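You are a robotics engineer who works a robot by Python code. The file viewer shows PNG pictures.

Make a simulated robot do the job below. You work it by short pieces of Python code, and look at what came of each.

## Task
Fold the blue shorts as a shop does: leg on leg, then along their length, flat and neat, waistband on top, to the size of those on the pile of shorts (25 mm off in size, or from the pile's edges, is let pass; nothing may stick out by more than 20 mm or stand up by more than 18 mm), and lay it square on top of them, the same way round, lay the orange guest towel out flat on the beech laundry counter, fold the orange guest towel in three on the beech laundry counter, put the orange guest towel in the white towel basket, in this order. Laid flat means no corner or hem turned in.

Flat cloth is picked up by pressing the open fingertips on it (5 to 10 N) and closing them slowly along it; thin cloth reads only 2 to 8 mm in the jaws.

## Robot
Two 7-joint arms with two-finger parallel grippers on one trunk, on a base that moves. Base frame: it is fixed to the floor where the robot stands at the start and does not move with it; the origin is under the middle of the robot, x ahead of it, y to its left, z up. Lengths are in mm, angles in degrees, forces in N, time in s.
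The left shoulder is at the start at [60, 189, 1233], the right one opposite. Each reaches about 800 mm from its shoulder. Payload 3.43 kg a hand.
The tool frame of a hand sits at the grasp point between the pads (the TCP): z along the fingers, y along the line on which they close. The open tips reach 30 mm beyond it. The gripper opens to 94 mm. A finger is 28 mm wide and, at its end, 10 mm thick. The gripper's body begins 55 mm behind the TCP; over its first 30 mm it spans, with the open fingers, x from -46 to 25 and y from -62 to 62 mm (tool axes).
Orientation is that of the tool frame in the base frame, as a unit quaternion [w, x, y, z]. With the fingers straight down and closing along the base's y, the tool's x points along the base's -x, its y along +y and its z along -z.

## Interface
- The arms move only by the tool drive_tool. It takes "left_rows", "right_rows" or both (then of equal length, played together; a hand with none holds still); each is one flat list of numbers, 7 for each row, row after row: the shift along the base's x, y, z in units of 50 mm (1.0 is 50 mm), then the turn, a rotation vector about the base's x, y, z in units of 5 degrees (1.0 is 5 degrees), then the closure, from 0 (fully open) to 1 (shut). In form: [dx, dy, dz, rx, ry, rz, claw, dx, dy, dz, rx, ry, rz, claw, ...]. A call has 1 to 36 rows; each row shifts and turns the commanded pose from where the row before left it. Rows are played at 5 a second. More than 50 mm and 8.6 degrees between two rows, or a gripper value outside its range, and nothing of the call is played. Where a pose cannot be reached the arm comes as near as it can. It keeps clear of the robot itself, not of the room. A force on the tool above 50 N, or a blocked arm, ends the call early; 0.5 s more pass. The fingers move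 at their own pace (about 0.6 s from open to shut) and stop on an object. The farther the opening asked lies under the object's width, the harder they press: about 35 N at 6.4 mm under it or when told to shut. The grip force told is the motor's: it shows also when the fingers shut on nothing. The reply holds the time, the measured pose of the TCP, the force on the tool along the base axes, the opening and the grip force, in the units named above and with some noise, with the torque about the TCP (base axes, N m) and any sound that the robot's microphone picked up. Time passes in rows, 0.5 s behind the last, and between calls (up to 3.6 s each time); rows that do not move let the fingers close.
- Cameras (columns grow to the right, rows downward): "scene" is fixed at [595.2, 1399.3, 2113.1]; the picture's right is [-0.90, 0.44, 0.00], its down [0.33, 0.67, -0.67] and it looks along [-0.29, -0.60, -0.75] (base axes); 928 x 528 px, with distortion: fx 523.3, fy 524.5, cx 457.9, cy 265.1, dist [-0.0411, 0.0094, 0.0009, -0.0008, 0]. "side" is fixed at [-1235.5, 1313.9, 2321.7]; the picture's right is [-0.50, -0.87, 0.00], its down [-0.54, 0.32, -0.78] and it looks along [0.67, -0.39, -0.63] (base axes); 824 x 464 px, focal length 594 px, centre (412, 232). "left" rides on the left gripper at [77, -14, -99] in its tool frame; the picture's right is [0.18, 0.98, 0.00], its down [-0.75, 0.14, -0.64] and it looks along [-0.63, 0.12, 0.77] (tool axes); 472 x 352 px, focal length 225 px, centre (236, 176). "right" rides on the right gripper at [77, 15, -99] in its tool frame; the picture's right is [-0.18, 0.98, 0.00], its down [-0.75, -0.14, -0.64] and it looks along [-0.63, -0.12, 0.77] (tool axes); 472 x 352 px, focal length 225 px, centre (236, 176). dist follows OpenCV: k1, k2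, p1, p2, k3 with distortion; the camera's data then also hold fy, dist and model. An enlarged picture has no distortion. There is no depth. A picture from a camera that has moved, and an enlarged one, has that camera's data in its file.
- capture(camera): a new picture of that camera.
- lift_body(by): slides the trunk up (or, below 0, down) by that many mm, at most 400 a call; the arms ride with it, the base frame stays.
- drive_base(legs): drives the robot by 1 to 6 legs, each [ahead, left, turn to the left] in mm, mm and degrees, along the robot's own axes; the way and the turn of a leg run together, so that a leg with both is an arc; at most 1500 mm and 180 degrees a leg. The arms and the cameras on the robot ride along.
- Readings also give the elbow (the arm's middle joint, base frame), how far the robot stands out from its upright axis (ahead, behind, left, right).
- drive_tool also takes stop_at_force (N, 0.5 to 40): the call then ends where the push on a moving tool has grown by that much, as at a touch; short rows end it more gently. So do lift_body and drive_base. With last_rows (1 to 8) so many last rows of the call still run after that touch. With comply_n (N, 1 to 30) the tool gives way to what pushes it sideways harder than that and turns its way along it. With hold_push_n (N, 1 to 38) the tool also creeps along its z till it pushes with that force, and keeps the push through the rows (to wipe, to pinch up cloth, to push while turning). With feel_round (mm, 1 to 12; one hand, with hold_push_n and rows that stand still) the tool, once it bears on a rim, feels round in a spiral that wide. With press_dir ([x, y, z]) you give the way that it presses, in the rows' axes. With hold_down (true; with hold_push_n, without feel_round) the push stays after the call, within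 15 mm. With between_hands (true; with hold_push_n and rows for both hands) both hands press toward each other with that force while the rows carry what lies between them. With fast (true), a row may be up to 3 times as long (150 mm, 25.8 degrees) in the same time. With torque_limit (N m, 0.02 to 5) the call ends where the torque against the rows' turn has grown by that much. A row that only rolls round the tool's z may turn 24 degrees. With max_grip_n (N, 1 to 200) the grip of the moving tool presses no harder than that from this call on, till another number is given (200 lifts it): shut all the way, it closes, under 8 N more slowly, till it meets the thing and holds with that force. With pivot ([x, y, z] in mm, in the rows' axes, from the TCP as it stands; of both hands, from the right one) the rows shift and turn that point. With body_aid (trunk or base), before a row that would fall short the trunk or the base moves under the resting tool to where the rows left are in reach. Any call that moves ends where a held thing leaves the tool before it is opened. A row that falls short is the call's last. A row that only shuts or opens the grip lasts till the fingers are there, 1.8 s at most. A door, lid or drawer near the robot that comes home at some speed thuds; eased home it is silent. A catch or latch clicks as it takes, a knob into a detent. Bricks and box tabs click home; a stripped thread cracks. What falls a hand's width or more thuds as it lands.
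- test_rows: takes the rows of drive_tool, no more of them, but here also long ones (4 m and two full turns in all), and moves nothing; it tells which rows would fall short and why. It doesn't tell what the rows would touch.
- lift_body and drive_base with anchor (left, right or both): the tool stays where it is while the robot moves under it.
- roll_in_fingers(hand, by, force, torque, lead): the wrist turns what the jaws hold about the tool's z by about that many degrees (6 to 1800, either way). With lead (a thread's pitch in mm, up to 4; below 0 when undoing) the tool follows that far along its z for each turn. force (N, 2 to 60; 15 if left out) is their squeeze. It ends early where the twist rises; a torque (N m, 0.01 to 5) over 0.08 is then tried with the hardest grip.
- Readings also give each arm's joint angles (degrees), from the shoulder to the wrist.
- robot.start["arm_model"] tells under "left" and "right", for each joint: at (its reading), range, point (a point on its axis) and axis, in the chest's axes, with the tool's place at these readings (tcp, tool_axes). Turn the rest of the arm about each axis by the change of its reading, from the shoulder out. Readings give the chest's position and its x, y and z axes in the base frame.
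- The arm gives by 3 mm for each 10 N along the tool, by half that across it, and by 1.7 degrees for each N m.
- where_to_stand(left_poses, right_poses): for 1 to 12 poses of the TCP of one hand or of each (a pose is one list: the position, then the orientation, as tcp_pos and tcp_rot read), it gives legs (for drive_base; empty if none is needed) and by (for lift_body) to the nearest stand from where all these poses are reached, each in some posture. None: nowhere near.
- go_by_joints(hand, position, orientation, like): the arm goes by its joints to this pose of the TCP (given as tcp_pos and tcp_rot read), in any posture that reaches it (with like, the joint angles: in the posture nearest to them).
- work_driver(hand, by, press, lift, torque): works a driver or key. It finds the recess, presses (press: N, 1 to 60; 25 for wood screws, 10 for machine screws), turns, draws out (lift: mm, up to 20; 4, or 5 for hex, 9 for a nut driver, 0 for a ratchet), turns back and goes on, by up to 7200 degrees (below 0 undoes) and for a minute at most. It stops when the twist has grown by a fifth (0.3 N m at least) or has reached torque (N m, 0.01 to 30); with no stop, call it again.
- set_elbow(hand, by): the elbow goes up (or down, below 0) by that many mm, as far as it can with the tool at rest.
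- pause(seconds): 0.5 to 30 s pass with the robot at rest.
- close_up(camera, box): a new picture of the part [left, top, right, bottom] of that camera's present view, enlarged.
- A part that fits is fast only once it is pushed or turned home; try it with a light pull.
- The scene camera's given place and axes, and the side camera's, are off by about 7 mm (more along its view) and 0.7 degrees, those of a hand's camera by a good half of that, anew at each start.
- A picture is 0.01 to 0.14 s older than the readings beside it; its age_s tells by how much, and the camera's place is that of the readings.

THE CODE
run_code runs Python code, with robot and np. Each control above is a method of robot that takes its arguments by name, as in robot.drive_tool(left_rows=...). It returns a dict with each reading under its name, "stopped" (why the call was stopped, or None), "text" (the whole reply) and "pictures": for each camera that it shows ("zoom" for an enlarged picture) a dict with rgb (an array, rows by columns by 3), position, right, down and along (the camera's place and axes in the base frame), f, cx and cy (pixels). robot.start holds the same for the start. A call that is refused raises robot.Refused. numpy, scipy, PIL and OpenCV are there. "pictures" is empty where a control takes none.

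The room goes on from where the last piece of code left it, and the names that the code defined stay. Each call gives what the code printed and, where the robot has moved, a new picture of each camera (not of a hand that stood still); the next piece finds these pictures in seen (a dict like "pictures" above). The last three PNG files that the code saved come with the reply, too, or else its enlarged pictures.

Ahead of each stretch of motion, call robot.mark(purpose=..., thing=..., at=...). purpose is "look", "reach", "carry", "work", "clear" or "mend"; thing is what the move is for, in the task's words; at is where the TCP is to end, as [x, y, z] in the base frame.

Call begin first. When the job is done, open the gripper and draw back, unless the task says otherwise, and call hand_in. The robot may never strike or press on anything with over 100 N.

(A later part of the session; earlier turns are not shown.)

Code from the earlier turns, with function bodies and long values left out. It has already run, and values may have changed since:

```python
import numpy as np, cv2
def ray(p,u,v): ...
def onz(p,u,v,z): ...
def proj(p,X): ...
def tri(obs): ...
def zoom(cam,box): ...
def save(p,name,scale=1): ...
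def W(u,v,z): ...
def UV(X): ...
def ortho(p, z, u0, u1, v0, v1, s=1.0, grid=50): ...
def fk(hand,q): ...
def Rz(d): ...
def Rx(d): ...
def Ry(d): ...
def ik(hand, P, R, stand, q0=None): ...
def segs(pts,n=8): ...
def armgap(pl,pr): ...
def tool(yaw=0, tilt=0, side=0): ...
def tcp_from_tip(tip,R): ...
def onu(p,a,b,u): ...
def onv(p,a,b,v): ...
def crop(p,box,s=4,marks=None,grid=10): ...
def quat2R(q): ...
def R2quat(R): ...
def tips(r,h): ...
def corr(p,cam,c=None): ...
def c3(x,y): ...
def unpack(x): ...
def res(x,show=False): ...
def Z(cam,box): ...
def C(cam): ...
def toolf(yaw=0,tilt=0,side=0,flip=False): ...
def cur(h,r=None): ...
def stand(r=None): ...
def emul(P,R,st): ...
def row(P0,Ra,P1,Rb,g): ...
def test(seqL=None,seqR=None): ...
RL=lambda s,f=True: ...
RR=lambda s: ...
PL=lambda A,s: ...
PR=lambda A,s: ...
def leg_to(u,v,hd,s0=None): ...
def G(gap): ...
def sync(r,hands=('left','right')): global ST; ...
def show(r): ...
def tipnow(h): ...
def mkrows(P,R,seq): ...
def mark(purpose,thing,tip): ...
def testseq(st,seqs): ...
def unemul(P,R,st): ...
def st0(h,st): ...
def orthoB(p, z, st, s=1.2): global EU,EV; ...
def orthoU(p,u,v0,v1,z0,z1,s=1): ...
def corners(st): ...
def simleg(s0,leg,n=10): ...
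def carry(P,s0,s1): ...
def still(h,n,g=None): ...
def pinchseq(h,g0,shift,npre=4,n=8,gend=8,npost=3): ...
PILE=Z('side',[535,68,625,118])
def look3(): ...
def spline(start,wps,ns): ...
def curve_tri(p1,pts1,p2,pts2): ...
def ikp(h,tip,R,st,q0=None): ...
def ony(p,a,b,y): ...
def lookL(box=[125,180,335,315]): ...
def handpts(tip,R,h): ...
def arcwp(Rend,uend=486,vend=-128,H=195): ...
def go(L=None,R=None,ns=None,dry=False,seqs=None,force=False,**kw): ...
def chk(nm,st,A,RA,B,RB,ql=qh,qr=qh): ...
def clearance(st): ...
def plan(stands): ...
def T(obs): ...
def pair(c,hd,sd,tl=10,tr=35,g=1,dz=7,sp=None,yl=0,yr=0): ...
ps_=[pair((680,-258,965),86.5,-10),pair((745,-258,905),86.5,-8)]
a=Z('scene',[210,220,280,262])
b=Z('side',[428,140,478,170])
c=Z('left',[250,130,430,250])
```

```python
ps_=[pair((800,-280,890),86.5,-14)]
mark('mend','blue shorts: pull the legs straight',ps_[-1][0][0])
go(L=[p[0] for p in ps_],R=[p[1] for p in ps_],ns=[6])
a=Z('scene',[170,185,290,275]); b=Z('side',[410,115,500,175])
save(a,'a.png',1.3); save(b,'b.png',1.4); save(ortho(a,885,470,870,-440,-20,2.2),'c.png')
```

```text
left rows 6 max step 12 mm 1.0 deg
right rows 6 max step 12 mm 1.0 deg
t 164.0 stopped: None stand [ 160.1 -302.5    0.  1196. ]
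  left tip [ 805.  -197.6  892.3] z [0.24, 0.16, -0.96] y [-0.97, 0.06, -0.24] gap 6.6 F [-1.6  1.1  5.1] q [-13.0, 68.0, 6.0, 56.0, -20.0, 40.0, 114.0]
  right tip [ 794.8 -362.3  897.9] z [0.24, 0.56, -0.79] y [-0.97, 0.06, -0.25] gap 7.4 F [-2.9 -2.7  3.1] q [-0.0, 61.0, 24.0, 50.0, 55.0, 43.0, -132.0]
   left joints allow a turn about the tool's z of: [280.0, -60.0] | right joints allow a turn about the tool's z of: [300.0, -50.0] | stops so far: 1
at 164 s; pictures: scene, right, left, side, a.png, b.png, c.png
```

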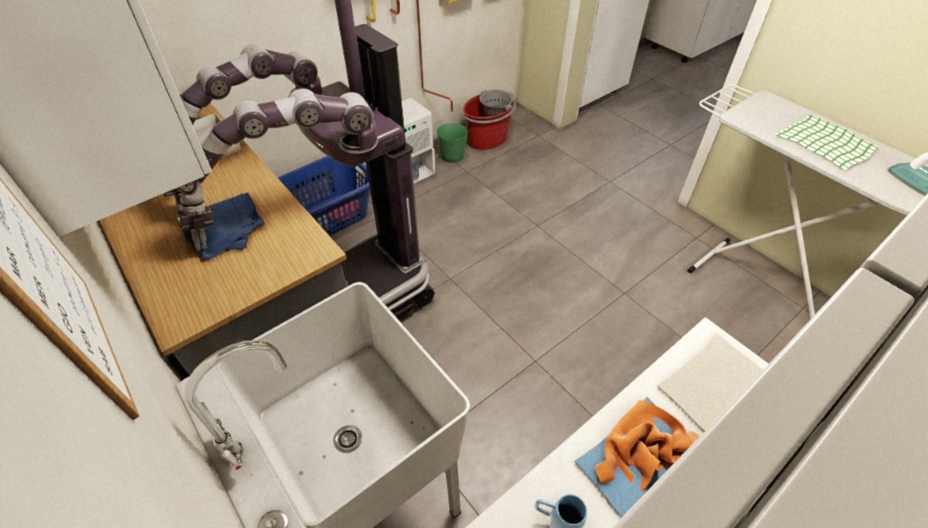

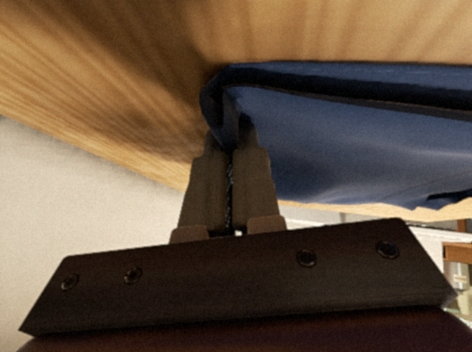

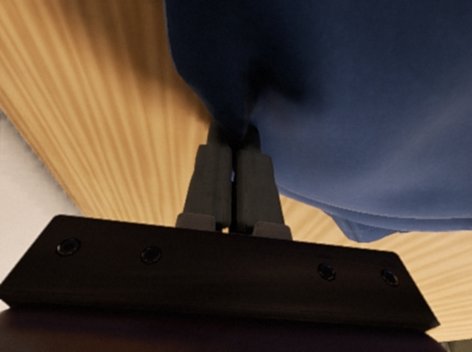

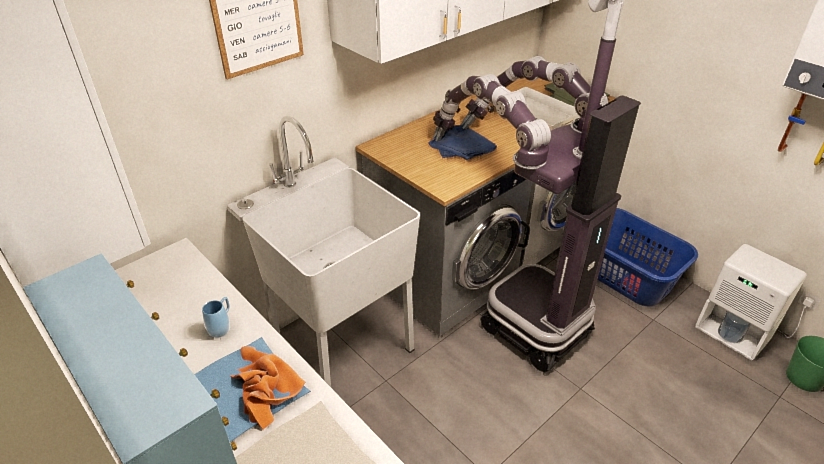

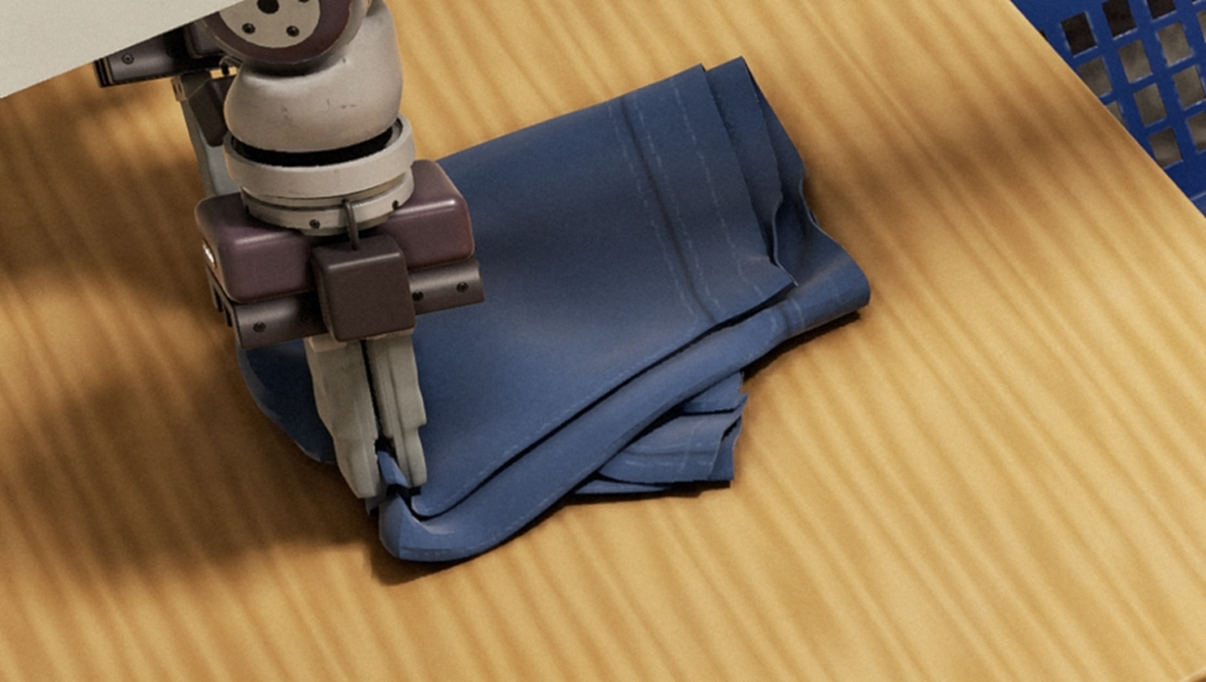

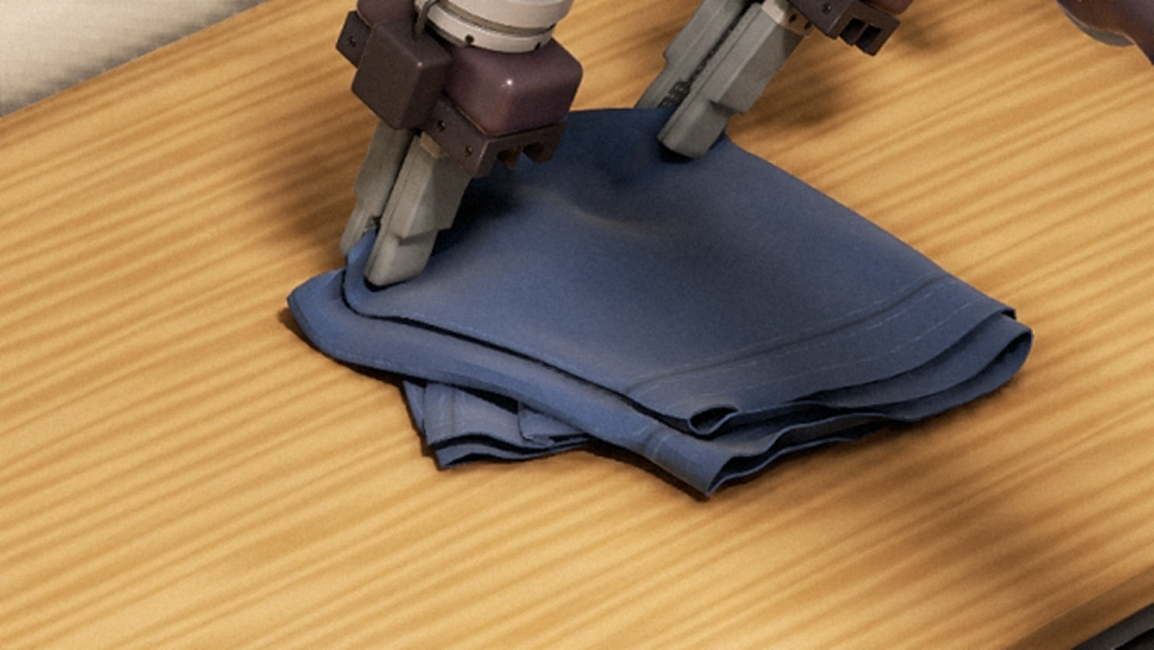

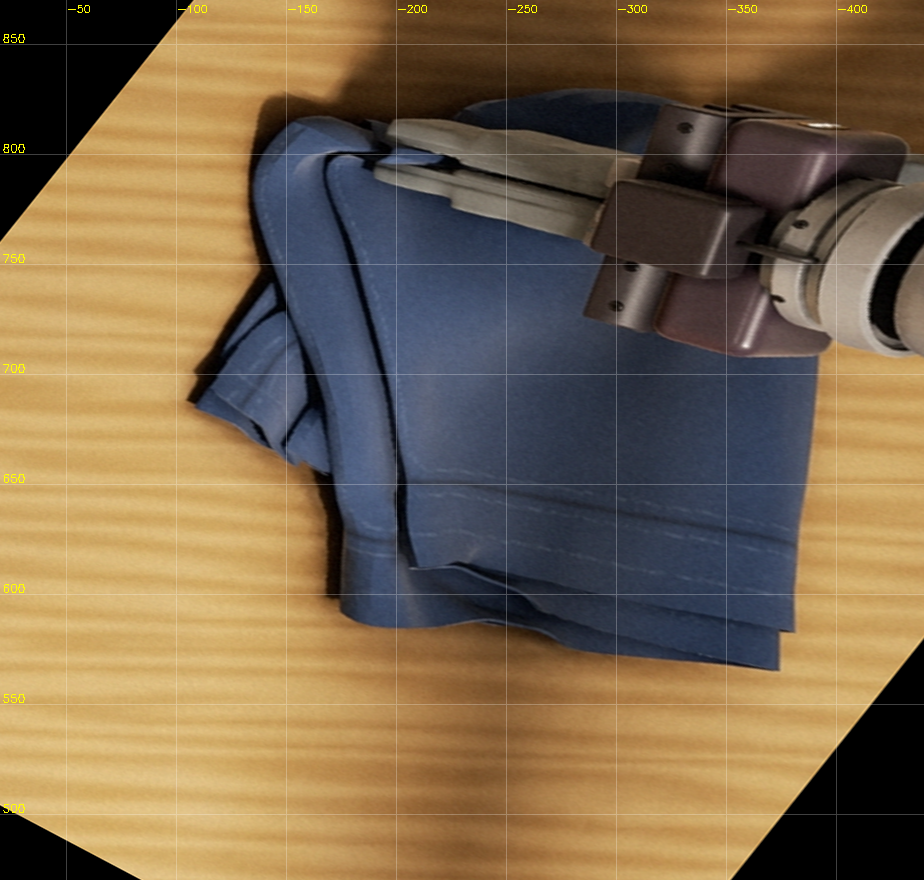

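```python
p0=corr(robot.start['pictures']['scene'],'scene')
save(ortho(p0,878,420,1040,-620,120,1.6),'a.png')
names=[k for k,v in globals().items() if isinstance(v,dict) and 'rgb' in v]
print(names)
save(ortho(PILE,903,480,880,-1260,-880,2.2),'b.png')
```

```text
['zs', 'zd', 'a', 'b', 'z1', 'z2', 'z3', 'zs2', 'z', 'za', 'zb', 'zc', 'z4', 'sc', 'zl', 'zsa', 'zda', 'zs3', 'zd3', 'zd4', 'zs4', 'L0', 'R0p', 'c', 'zp', 'zbase', 'zbase_s', 'Lc', 'Rc', 'zr_', 'zl_', 'PILE', 'BASK', 'sc1', 'c2', 'Lz', 'Sz', 'Cz', 'd', 'sA', 'lA', 'dA', 's', 'dB', 'sB', 'd2', 'ps', 'pd', 'zr', 'p0']
at 164 s; pictures: a.png, b.png
```

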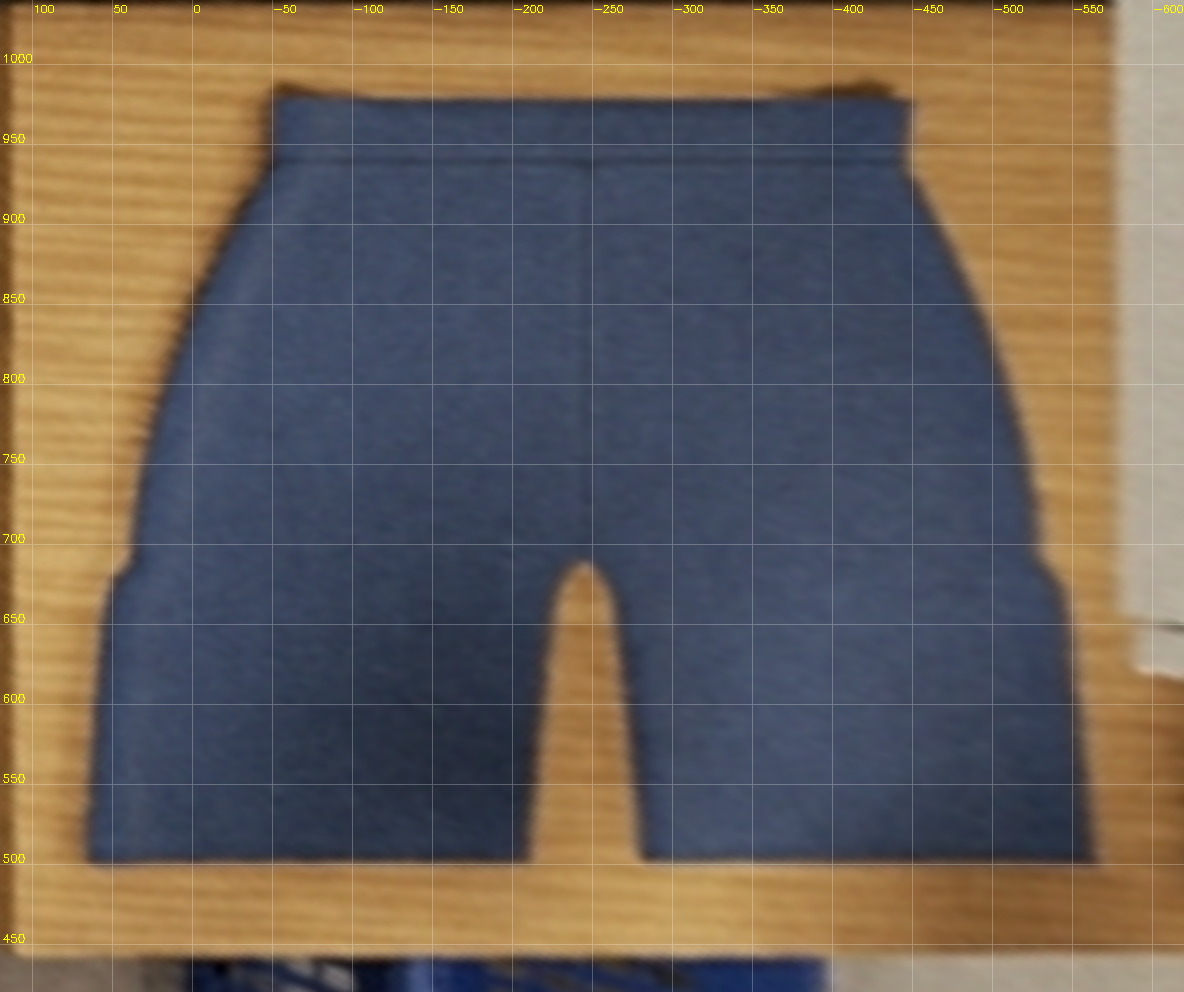

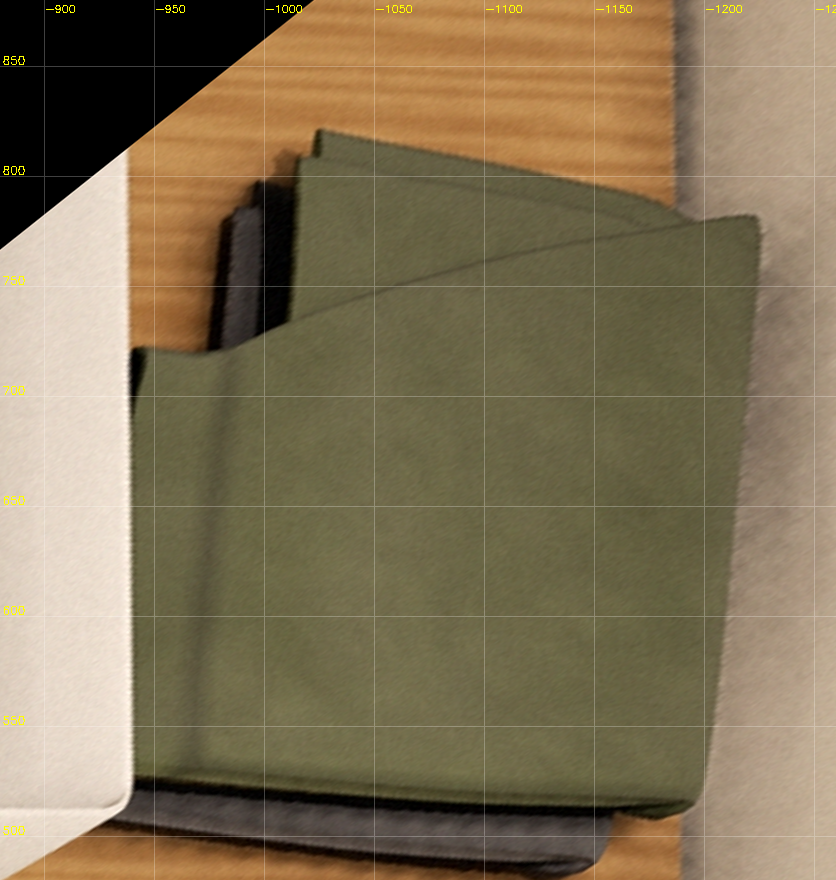

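```python
mark('mend','blue shorts: open the length fold again',(603,-210,935))
pl,pr=tipnow('left')[0],tipnow('right')[0]
Lw=[(pl+[0,0,2],tool(86.5,10,-14),G(22)),(pl+[0,0,10],tool(86.5,10,-12),G(50)),(pl+[-25,0,60],tool(86,8,-10),G(56)),(np.array([690,-205,960.]),tool(86,5,-8),G(56)),(np.array([603,-210,935.]),tool(86,4,-6),G(58))]
Rw=[(pr+[0,0,2],tool(86.5,35,-14),G(22)),(pr+[0,0,10],tool(86.5,35,-12),G(50)),(pr+[-25,0,60],tool(86,35,-10),G(56)),(np.array([675,-362,965.]),tool(86,33,-8),G(56)),(np.array([580,-358,940.]),tool(86,32,-6),G(54))]
go(L=Lw,R=Rw,ns=[2,2,3,3,4])
a=Z('scene',[170,185,290,275]); b=Z('side',[410,115,500,175])
save(a,'a.png',1.3); save(b,'b.png',1.4); save(ortho(a,885,470,870,-440,-20,2.2),'c.png')
```

```text
left rows 14 max step 35 mm 1.2 deg
right rows 14 max step 36 mm 1.0 deg
t 168.8 stopped: None stand [ 160.2 -302.5    0.  1195.9]
  left tip [ 604.  -209.8  932.1] z [0.11, 0.06, -0.99] y [-0.99, 0.07, -0.11] gap 56.6 F [0.2 0.2 0.2] q [-17.0, 30.0, 25.0, 101.0, -15.0, 20.0, 117.0]
  right tip [ 579.9 -358.1  939.3] z [0.12, 0.52, -0.85] y [-0.99, 0.07, -0.1] gap 54.2 F [-0.9 -2.9  1.2] q [-3.0, 14.0, 54.0, 91.0, 72.0, 33.0, -151.0]
   left joints allow a turn about the tool's z of: [290.0, -50.0] | right joints allow a turn about the tool's z of: [340.0, -40.0] | stops so far: 1
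at 169 s; pictures: scene, right, left, side, a.png, b.png, c.png
```

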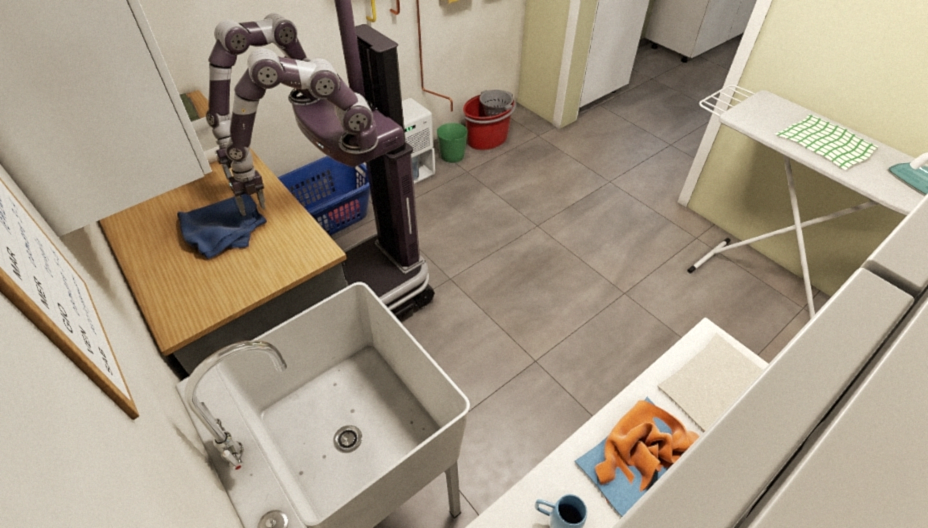

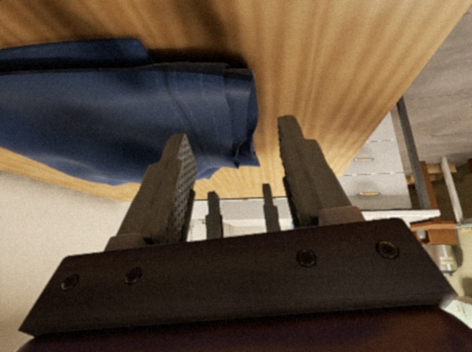

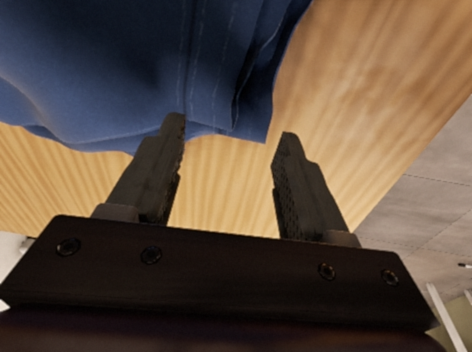

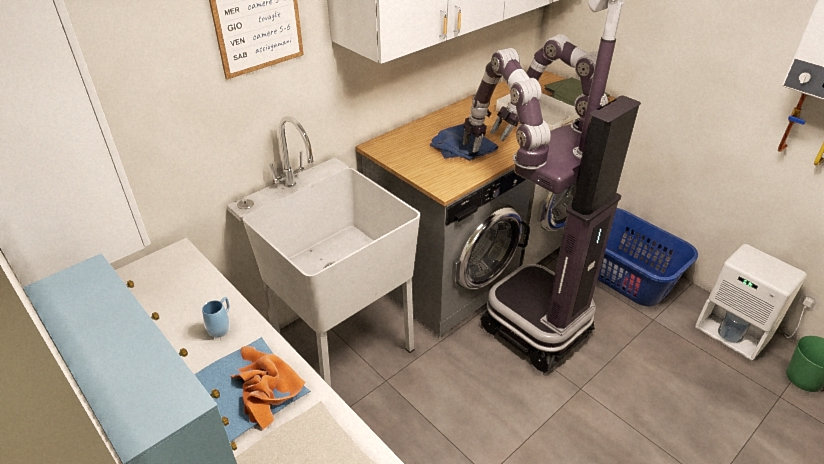

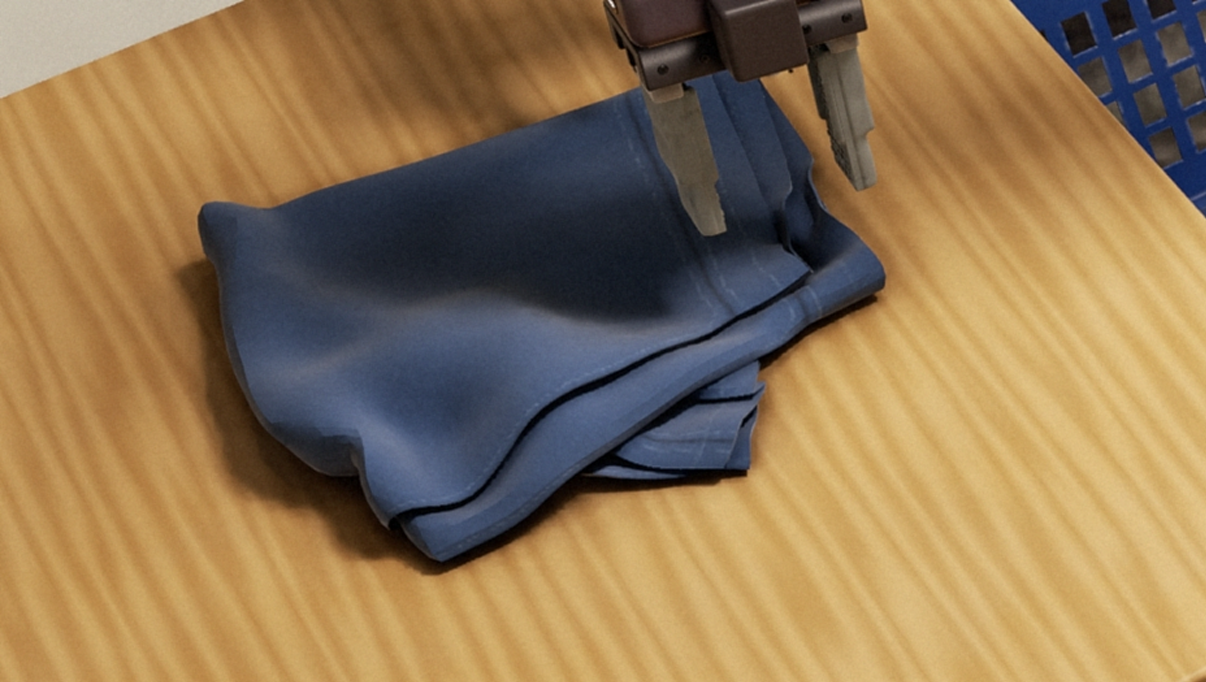

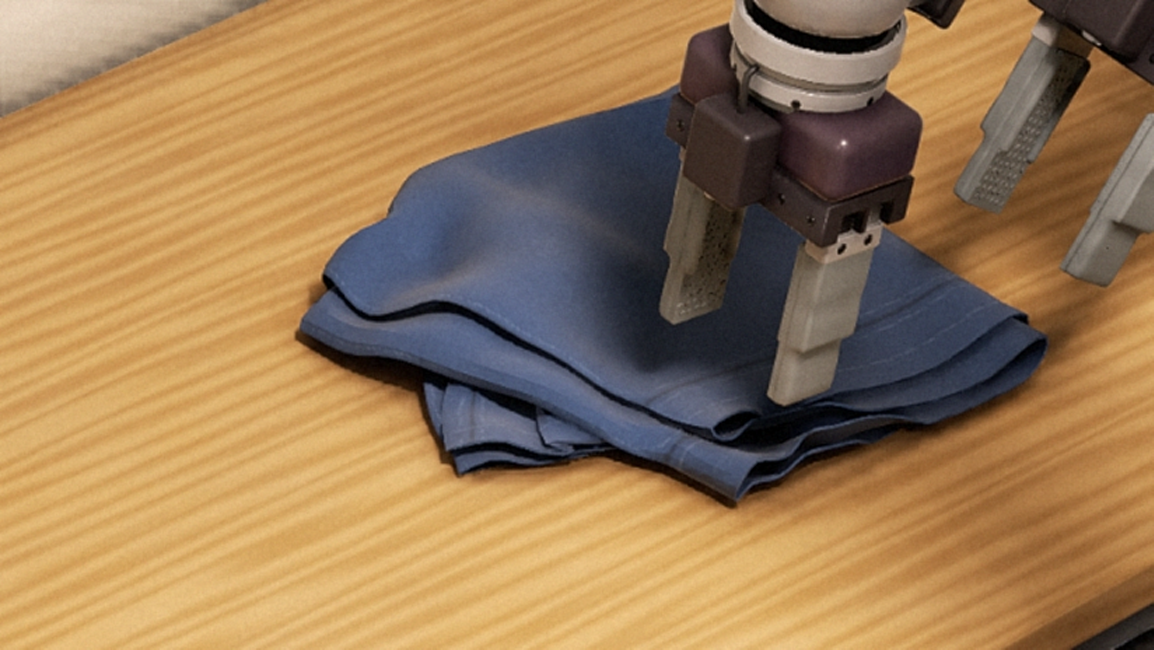

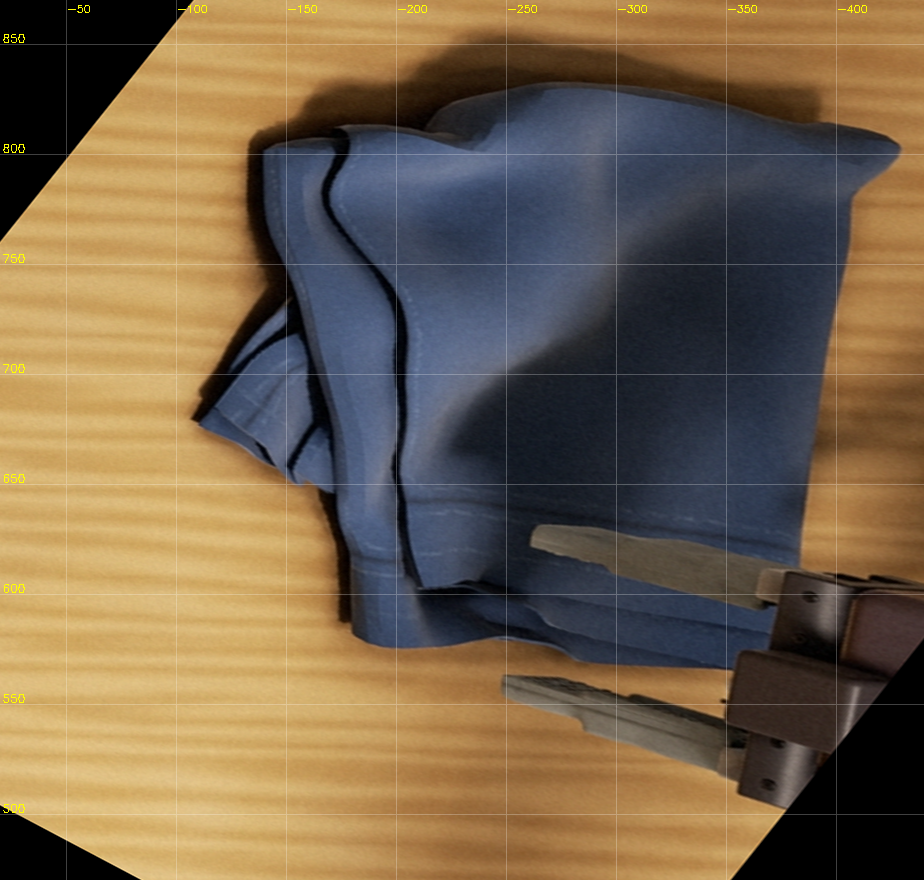

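```python
zr=Z('right',[90,10,310,175]); zl=Z('left',[130,30,350,195])
save(np.hstack([zl['rgb'],zr['rgb']]),'a.png',1.6)
R_=C('right'); L_=C('left')
def oz(p,x,y,z): return UV(onz(p,x,y,z))
print('leg inner corner',oz(R_,150,58,878),oz(R_,138,39,877))
print('inner panel corner',oz(R_,251,69,882),'B corner',oz(R_,226,66,884))
print('T corner',oz(L_,266,143,882),'B',oz(L_,232,131,890))
```

```text
leg inner corner [ 631.9 -379.1  878. ] [ 631.5 -393.6  877. ]
inner panel corner [ 563.4 -358.   882. ] B corner [ 579.8 -366.6  884. ]
T corner [ 574.3 -175.2  882. ] B [ 605.8 -186.9  890. ]
at 169 s; pictures: a.png
```

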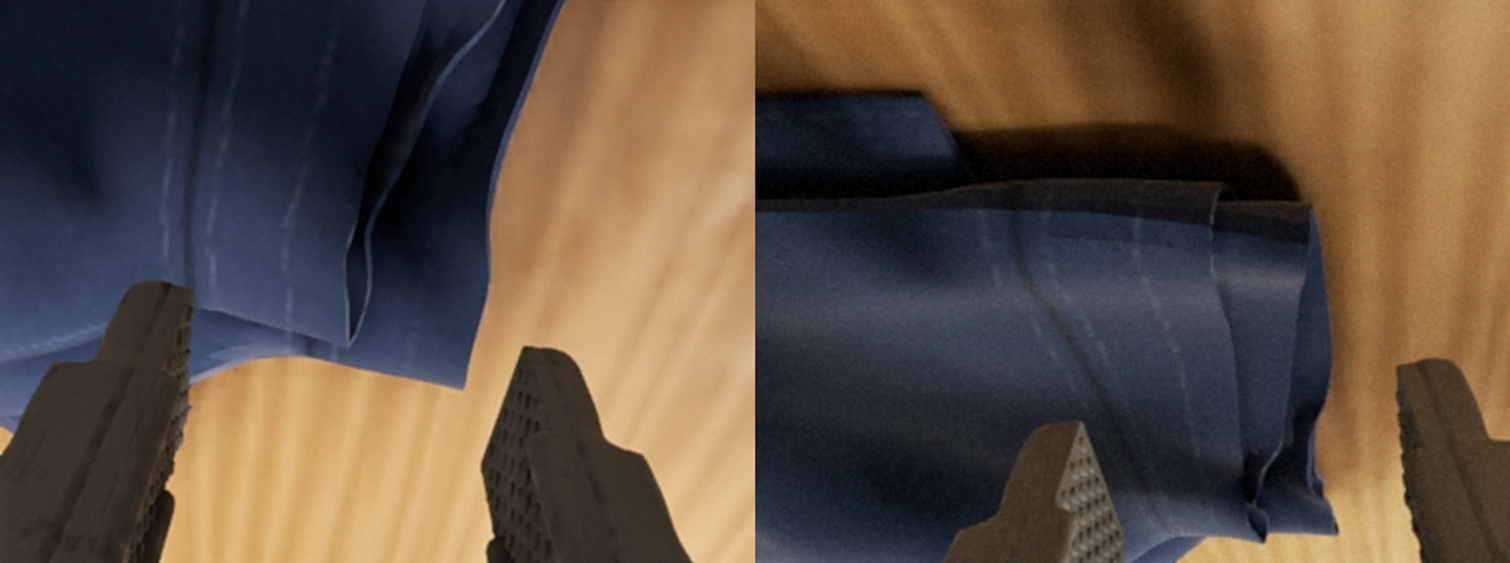

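```python
mark('mend','blue shorts: pinch the waistband',(625,-208,882))
Lw=[(np.array([596,-208,905.]),tool(86,4,-6),G(64)),(np.array([596,-208,884.]),tool(86,4,-6),G(64))]
Rw=[(np.array([580,-349,912.]),tool(86,32,-5),G(56)),(np.array([580,-346,889.]),tool(86,32,-5),G(56))]
go(L=Lw,R=Rw,ns=[3,3])
sq={'left':pinchseq('left',64,[29,-2,0],npre=5,n=9,gend=6),'right':pinchseq('right',56,[25,-1.7,0],npre=5,n=9,gend=6)}
go(seqs=sq,hold_push_n=6,press_dir=[0,0,-1])
zr=Z('right',[110,40,370,235]); zl=Z('left',[110,40,370,235]); zs=Z('side',[430,120,510,180])
save(np.hstack([zl['rgb'],zr['rgb']]),'a.png',1.5); save(zs,'b.png',1.4)
```

```text
left rows 6 max step 11 mm 0.1 deg
right rows 6 max step 11 mm 0.3 deg
t 170.3 stopped: None stand [ 160.2 -302.5    0.  1196.5]
  left tip [ 595.9 -208.1  884.3] z [0.11, 0.06, -0.99] y [-0.99, 0.07, -0.1] gap 64.7 F [-0.3  0.2  0.7] q [-17.0, 35.0, 30.0, 98.0, -22.0, 14.0, 124.0]
  right tip [ 580.4 -345.3  889.3] z [0.11, 0.53, -0.84] y [-0.99, 0.07, -0.09] gap 54.2 F [-0.9 -3.1  1.5] q [-4.0, 22.0, 57.0, 84.0, 80.0, 32.0, -158.0]
   left joints allow a turn about the tool's z of: [300.0, -50.0] | right joints allow a turn about the tool's z of: [350.0, -40.0] | stops so far: 1
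left rows 17 max step 3 mm 0.0 deg
right rows 17 max step 3 mm 0.0 deg
t 178.7 stopped: None stand [ 160.1 -302.5    0.  1196.5]
  left tip [ 624.7 -210.   881.7] z [0.11, 0.06, -0.99] y [-0.99, 0.07, -0.11] gap 8.2 F [-2.7  0.4  6.1] q [-16.0, 40.0, 26.0, 93.0, -17.0, 17.0, 118.0]
  right tip [ 605.5 -347.9  887.7] z [0.11, 0.53, -0.84] y [-0.99, 0.07, -0.09] gap 9.8 F [-2.3 -2.1  6.1] q [-4.0, 28.0, 53.0, 80.0, 75.0, 33.0, -154.0]
   left joints allow a turn about the tool's z of: [290.0, -50.0] | right joints allow a turn about the tool's z of: [340.0, -40.0] | stops so far: 1
at 179 s; pictures: scene, right, left, side, a.png, b.png
```

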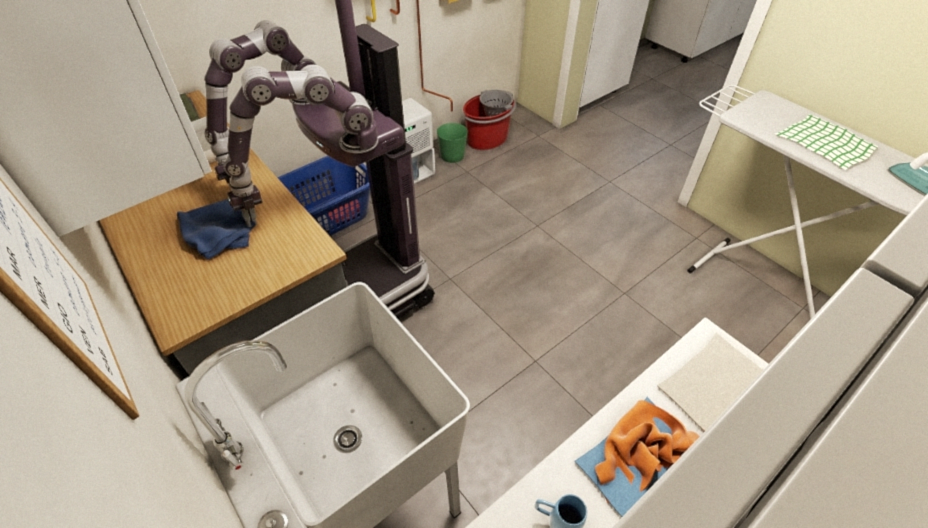

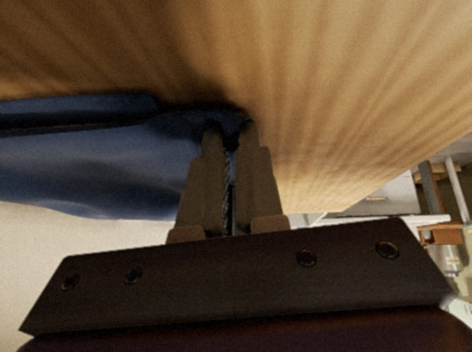

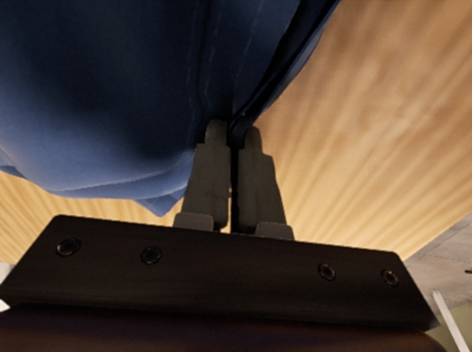

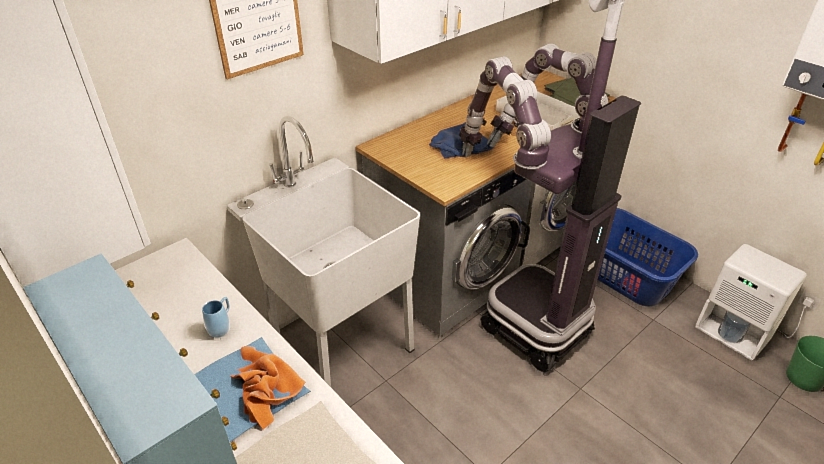

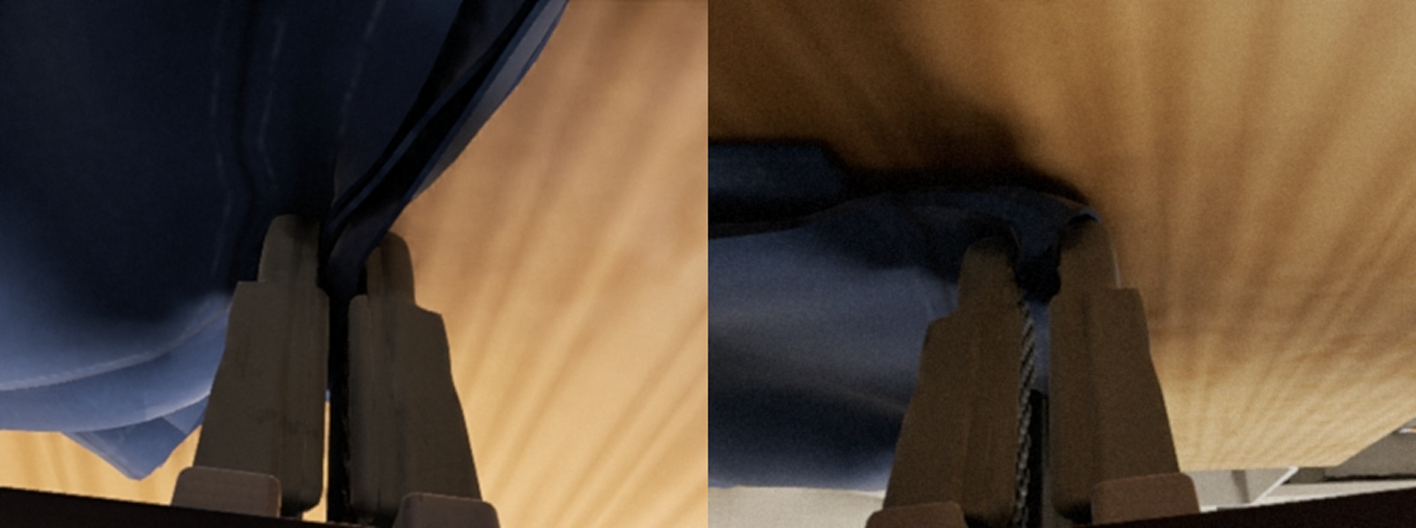

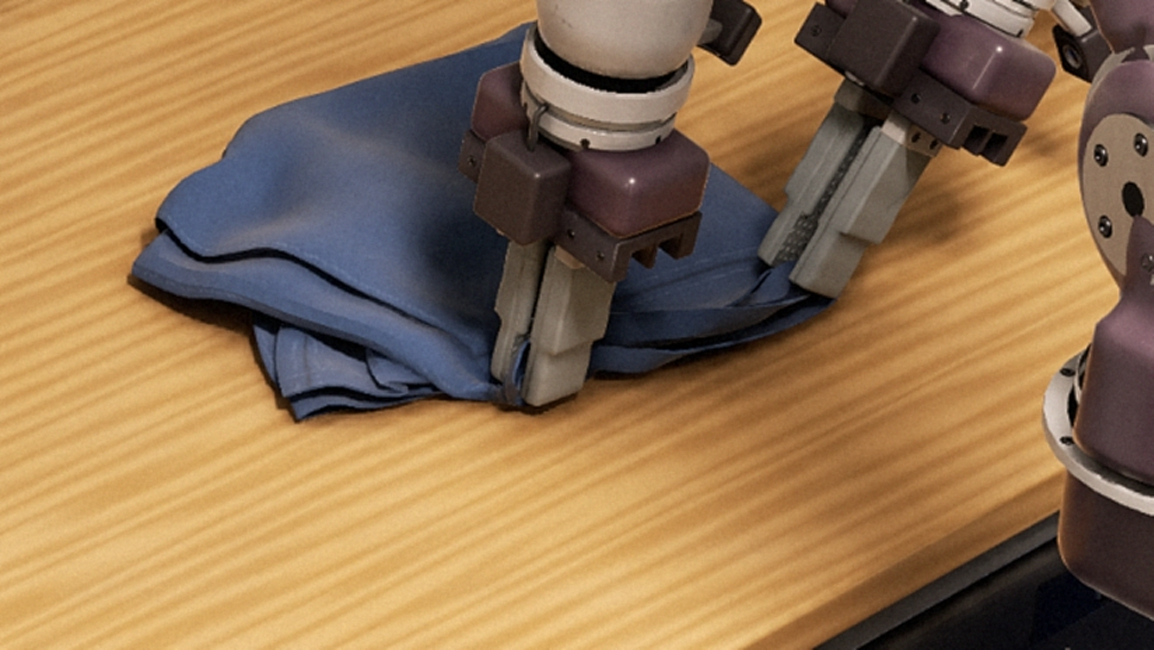

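```python
SP=140.
def pw(c,hd,sd,tl=4,tr=32): return pair(c,hd,sd,tl=tl,tr=tr,dz=6,yl=4,yr=4)
ps_=[pw((585,-277,897),82,-5),pw((425,-275,905),84,3)]
mark('mend','blue shorts: pull to the front edge',ps_[-1][0][0])
go(L=[p[0] for p in ps_],R=[p[1] for p in ps_],ns=[3,9])
a=Z('scene',[200,165,330,270]); b=Z('side',[430,115,540,195])
save(a,'a.png',1.2); save(b,'b.png',1.3)
```

```text
left rows 12 max step 22 mm 0.9 deg
right rows 12 max step 21 mm 0.9 deg
t 181.7 stopped: None stand [ 160.2 -302.5    0.  1193.2]
  left tip [ 433.3 -205.1  903.1] z [-0.05, 0.07, -1.0] y [-1.0, 0.04, 0.06] gap 6.2 F [0.7 0.2 0. ] q [-25.0, 18.0, 37.0, 122.0, -19.0, 8.0, 131.0]
  right tip [ 418.6 -344.4  909.8] z [-0.03, 0.53, -0.85] y [-1.0, 0.04, 0.06] gap 9.0 F [-0.7 -2.4  1.1] q [-8.0, -8.0, 77.0, 104.0, 84.0, 32.0, -162.0]
   left joints allow a turn about the tool's z of: [360.0, -50.0] | right joints allow a turn about the tool's z of: [60.0, -20.0] | stops so far: 1
at 182 s; pictures: scene, right, left, side, a.png, b.png
```

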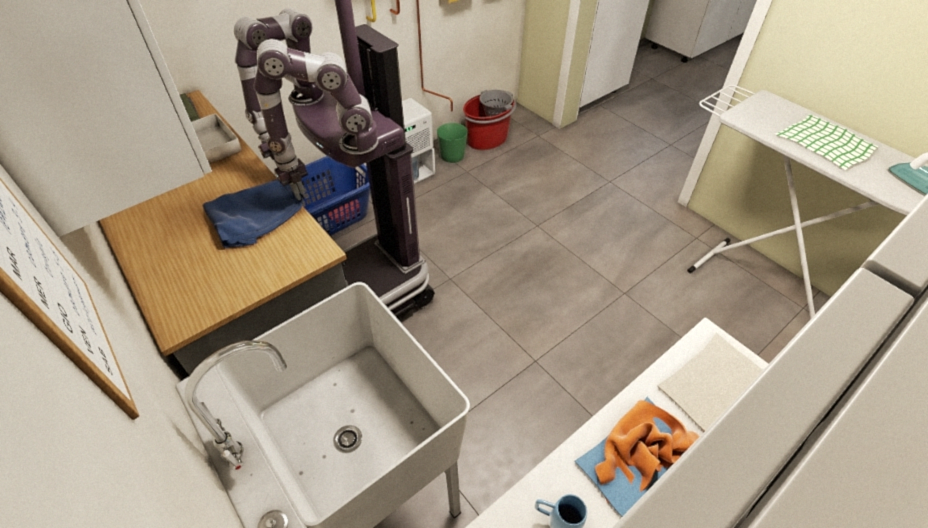

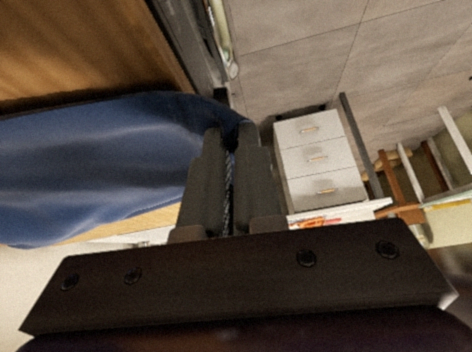

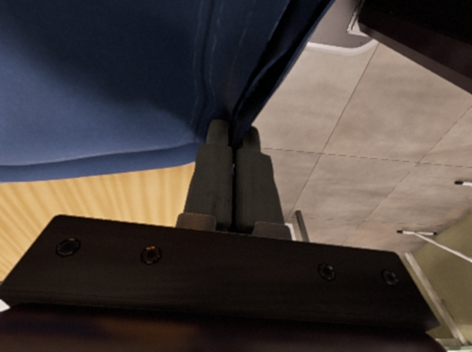

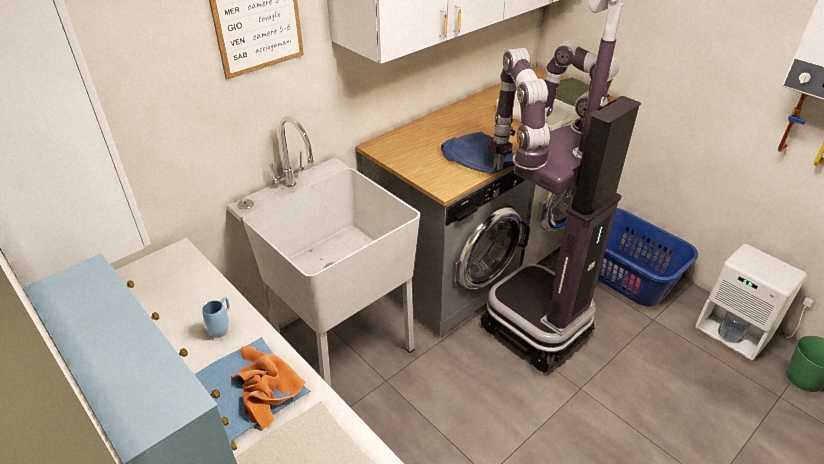

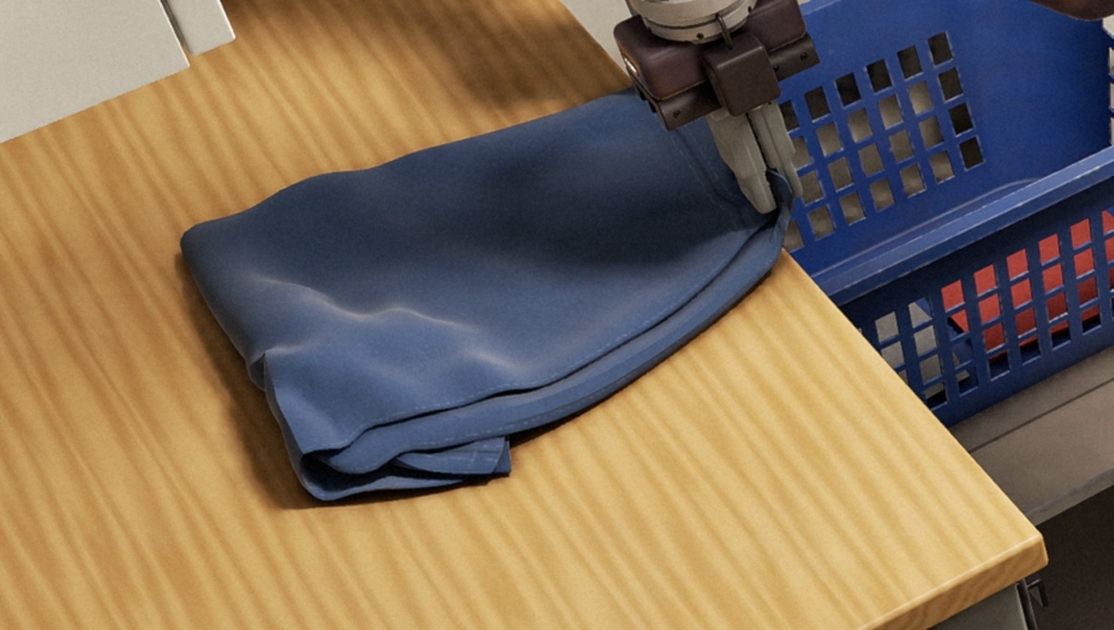

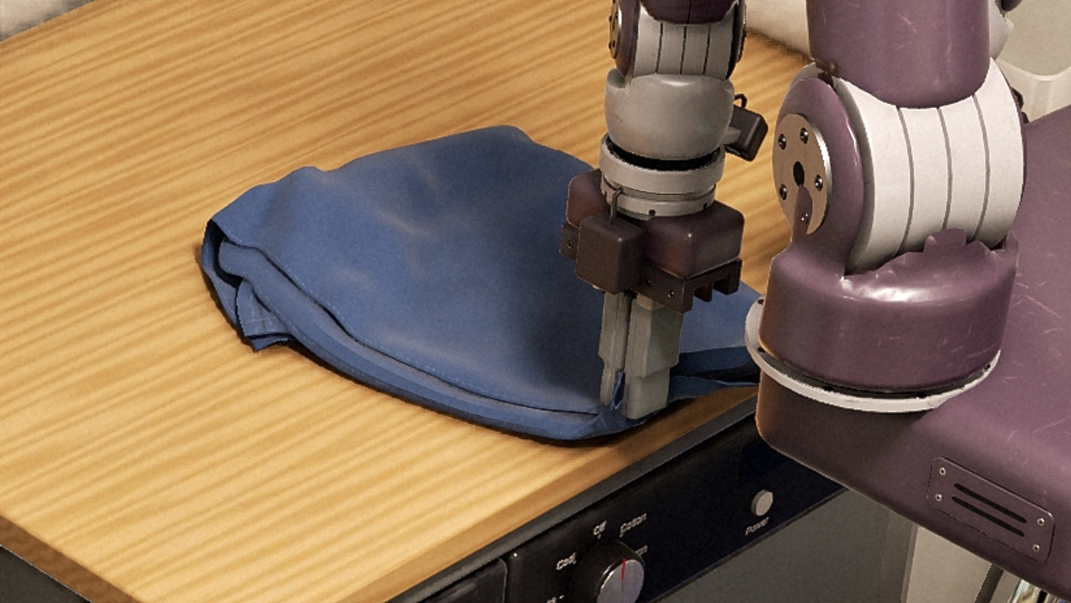

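```python
for sd in (-40,-55,-70):
    ps_=[pw((490,-275,1040),84,-10),pw((570,-275,1200),85,sd*0.65),pw((560,-275,1355),86,sd)]
    print(sd,go(L=[p[0] for p in ps_],R=[p[1] for p in ps_],ns=[5,6,7],dry=True))
```

```text
{'left': [34.3, 2.7], 'right': [34.3, 2.7]} every row is in reach
-40 True
{'left': [34.3, 4.3], 'right': [34.3, 4.3]} every row is in reach
-55 True
{'left': [34.3, 5.9], 'right': [34.3, 5.9]} left hand would fall short: row 12, 15, 17, 18 (row 12: joint 2, 7 at its end (1 is at the shoulder); short by 22.0 mm and 4.0 degrees; another posture of the arm reaches the last pose; with body_aid the robot looks for a place from which the rows are in reach)
right hand would fall short: row 11 (row 11: joint 2, 7 at its end (1 is at the shoulder); short by 9.0 mm and 3.0 degrees; the last pose is in reach with the trunk moved by -50.0 mm; with body_aid the robot looks for a place from which the rows are in reach)
-70 False
at 182 s; pictures: scene, side
```

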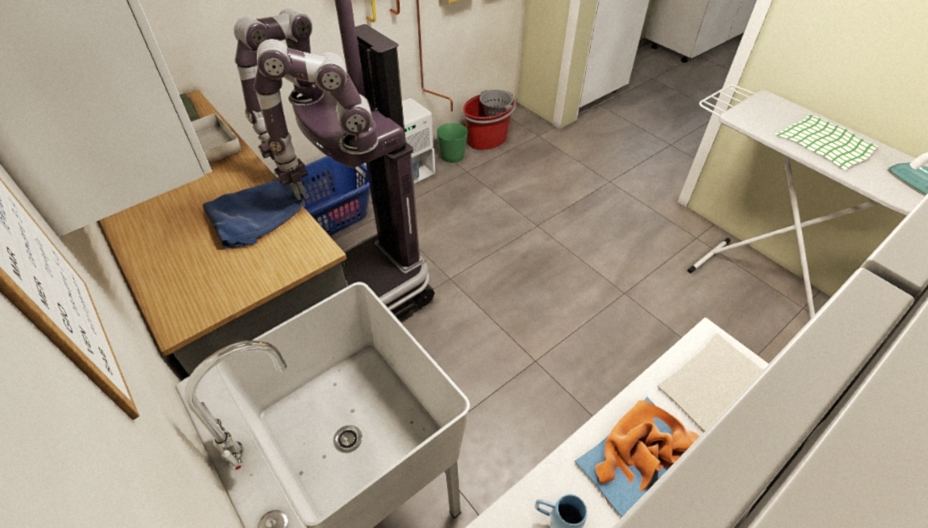

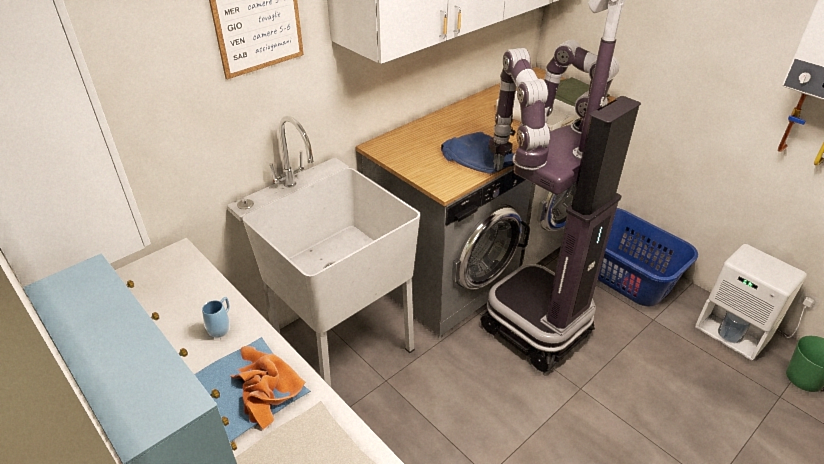

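```python
ps_=[pw((490,-275,1040),84,-10),pw((565,-275,1200),85,-28),pw((545,-275,1362),86,-45)]
mark('mend','blue shorts: lift by the waistband to straighten the legs',ps_[-1][0][0])
go(L=[p[0] for p in ps_],R=[p[1] for p in ps_],ns=[5,6,8])
a=Z('scene',[170,50,350,230]); b=Z('side',[420,40,540,180])
save(a,'a.png',1.4); save(b,'b.png',1.6)
```

```text
left rows 19 max step 34 mm 3.0 deg
right rows 19 max step 34 mm 3.0 deg
t 186.0 stopped: None stand [ 160.1 -302.5    0.  1198.4]
  left tip [ 547.6 -205.4 1362.3] z [0.71, 0.07, -0.7] y [-0.7, -0.0, -0.71] gap 6.2 F [-0.4 -0.  -2.6] q [-33.0, -19.0, -4.0, 116.0, -33.0, 53.0, 137.0]
  right tip [ 538.4 -344.7 1368.2] z [0.6, 0.53, -0.6] y [-0.71, -0.01, -0.71] gap 9.0 F [-1.7 -4.  -1. ] q [-8.0, -19.0, -9.0, 124.0, 40.0, 43.0, -115.0]
   left joints allow a turn about the tool's z of: [300.0, -30.0] | right joints allow a turn about the tool's z of: [280.0, -50.0] | stops so far: 1
at 186 s; pictures: scene, right, left, side, a.png, b.png
```

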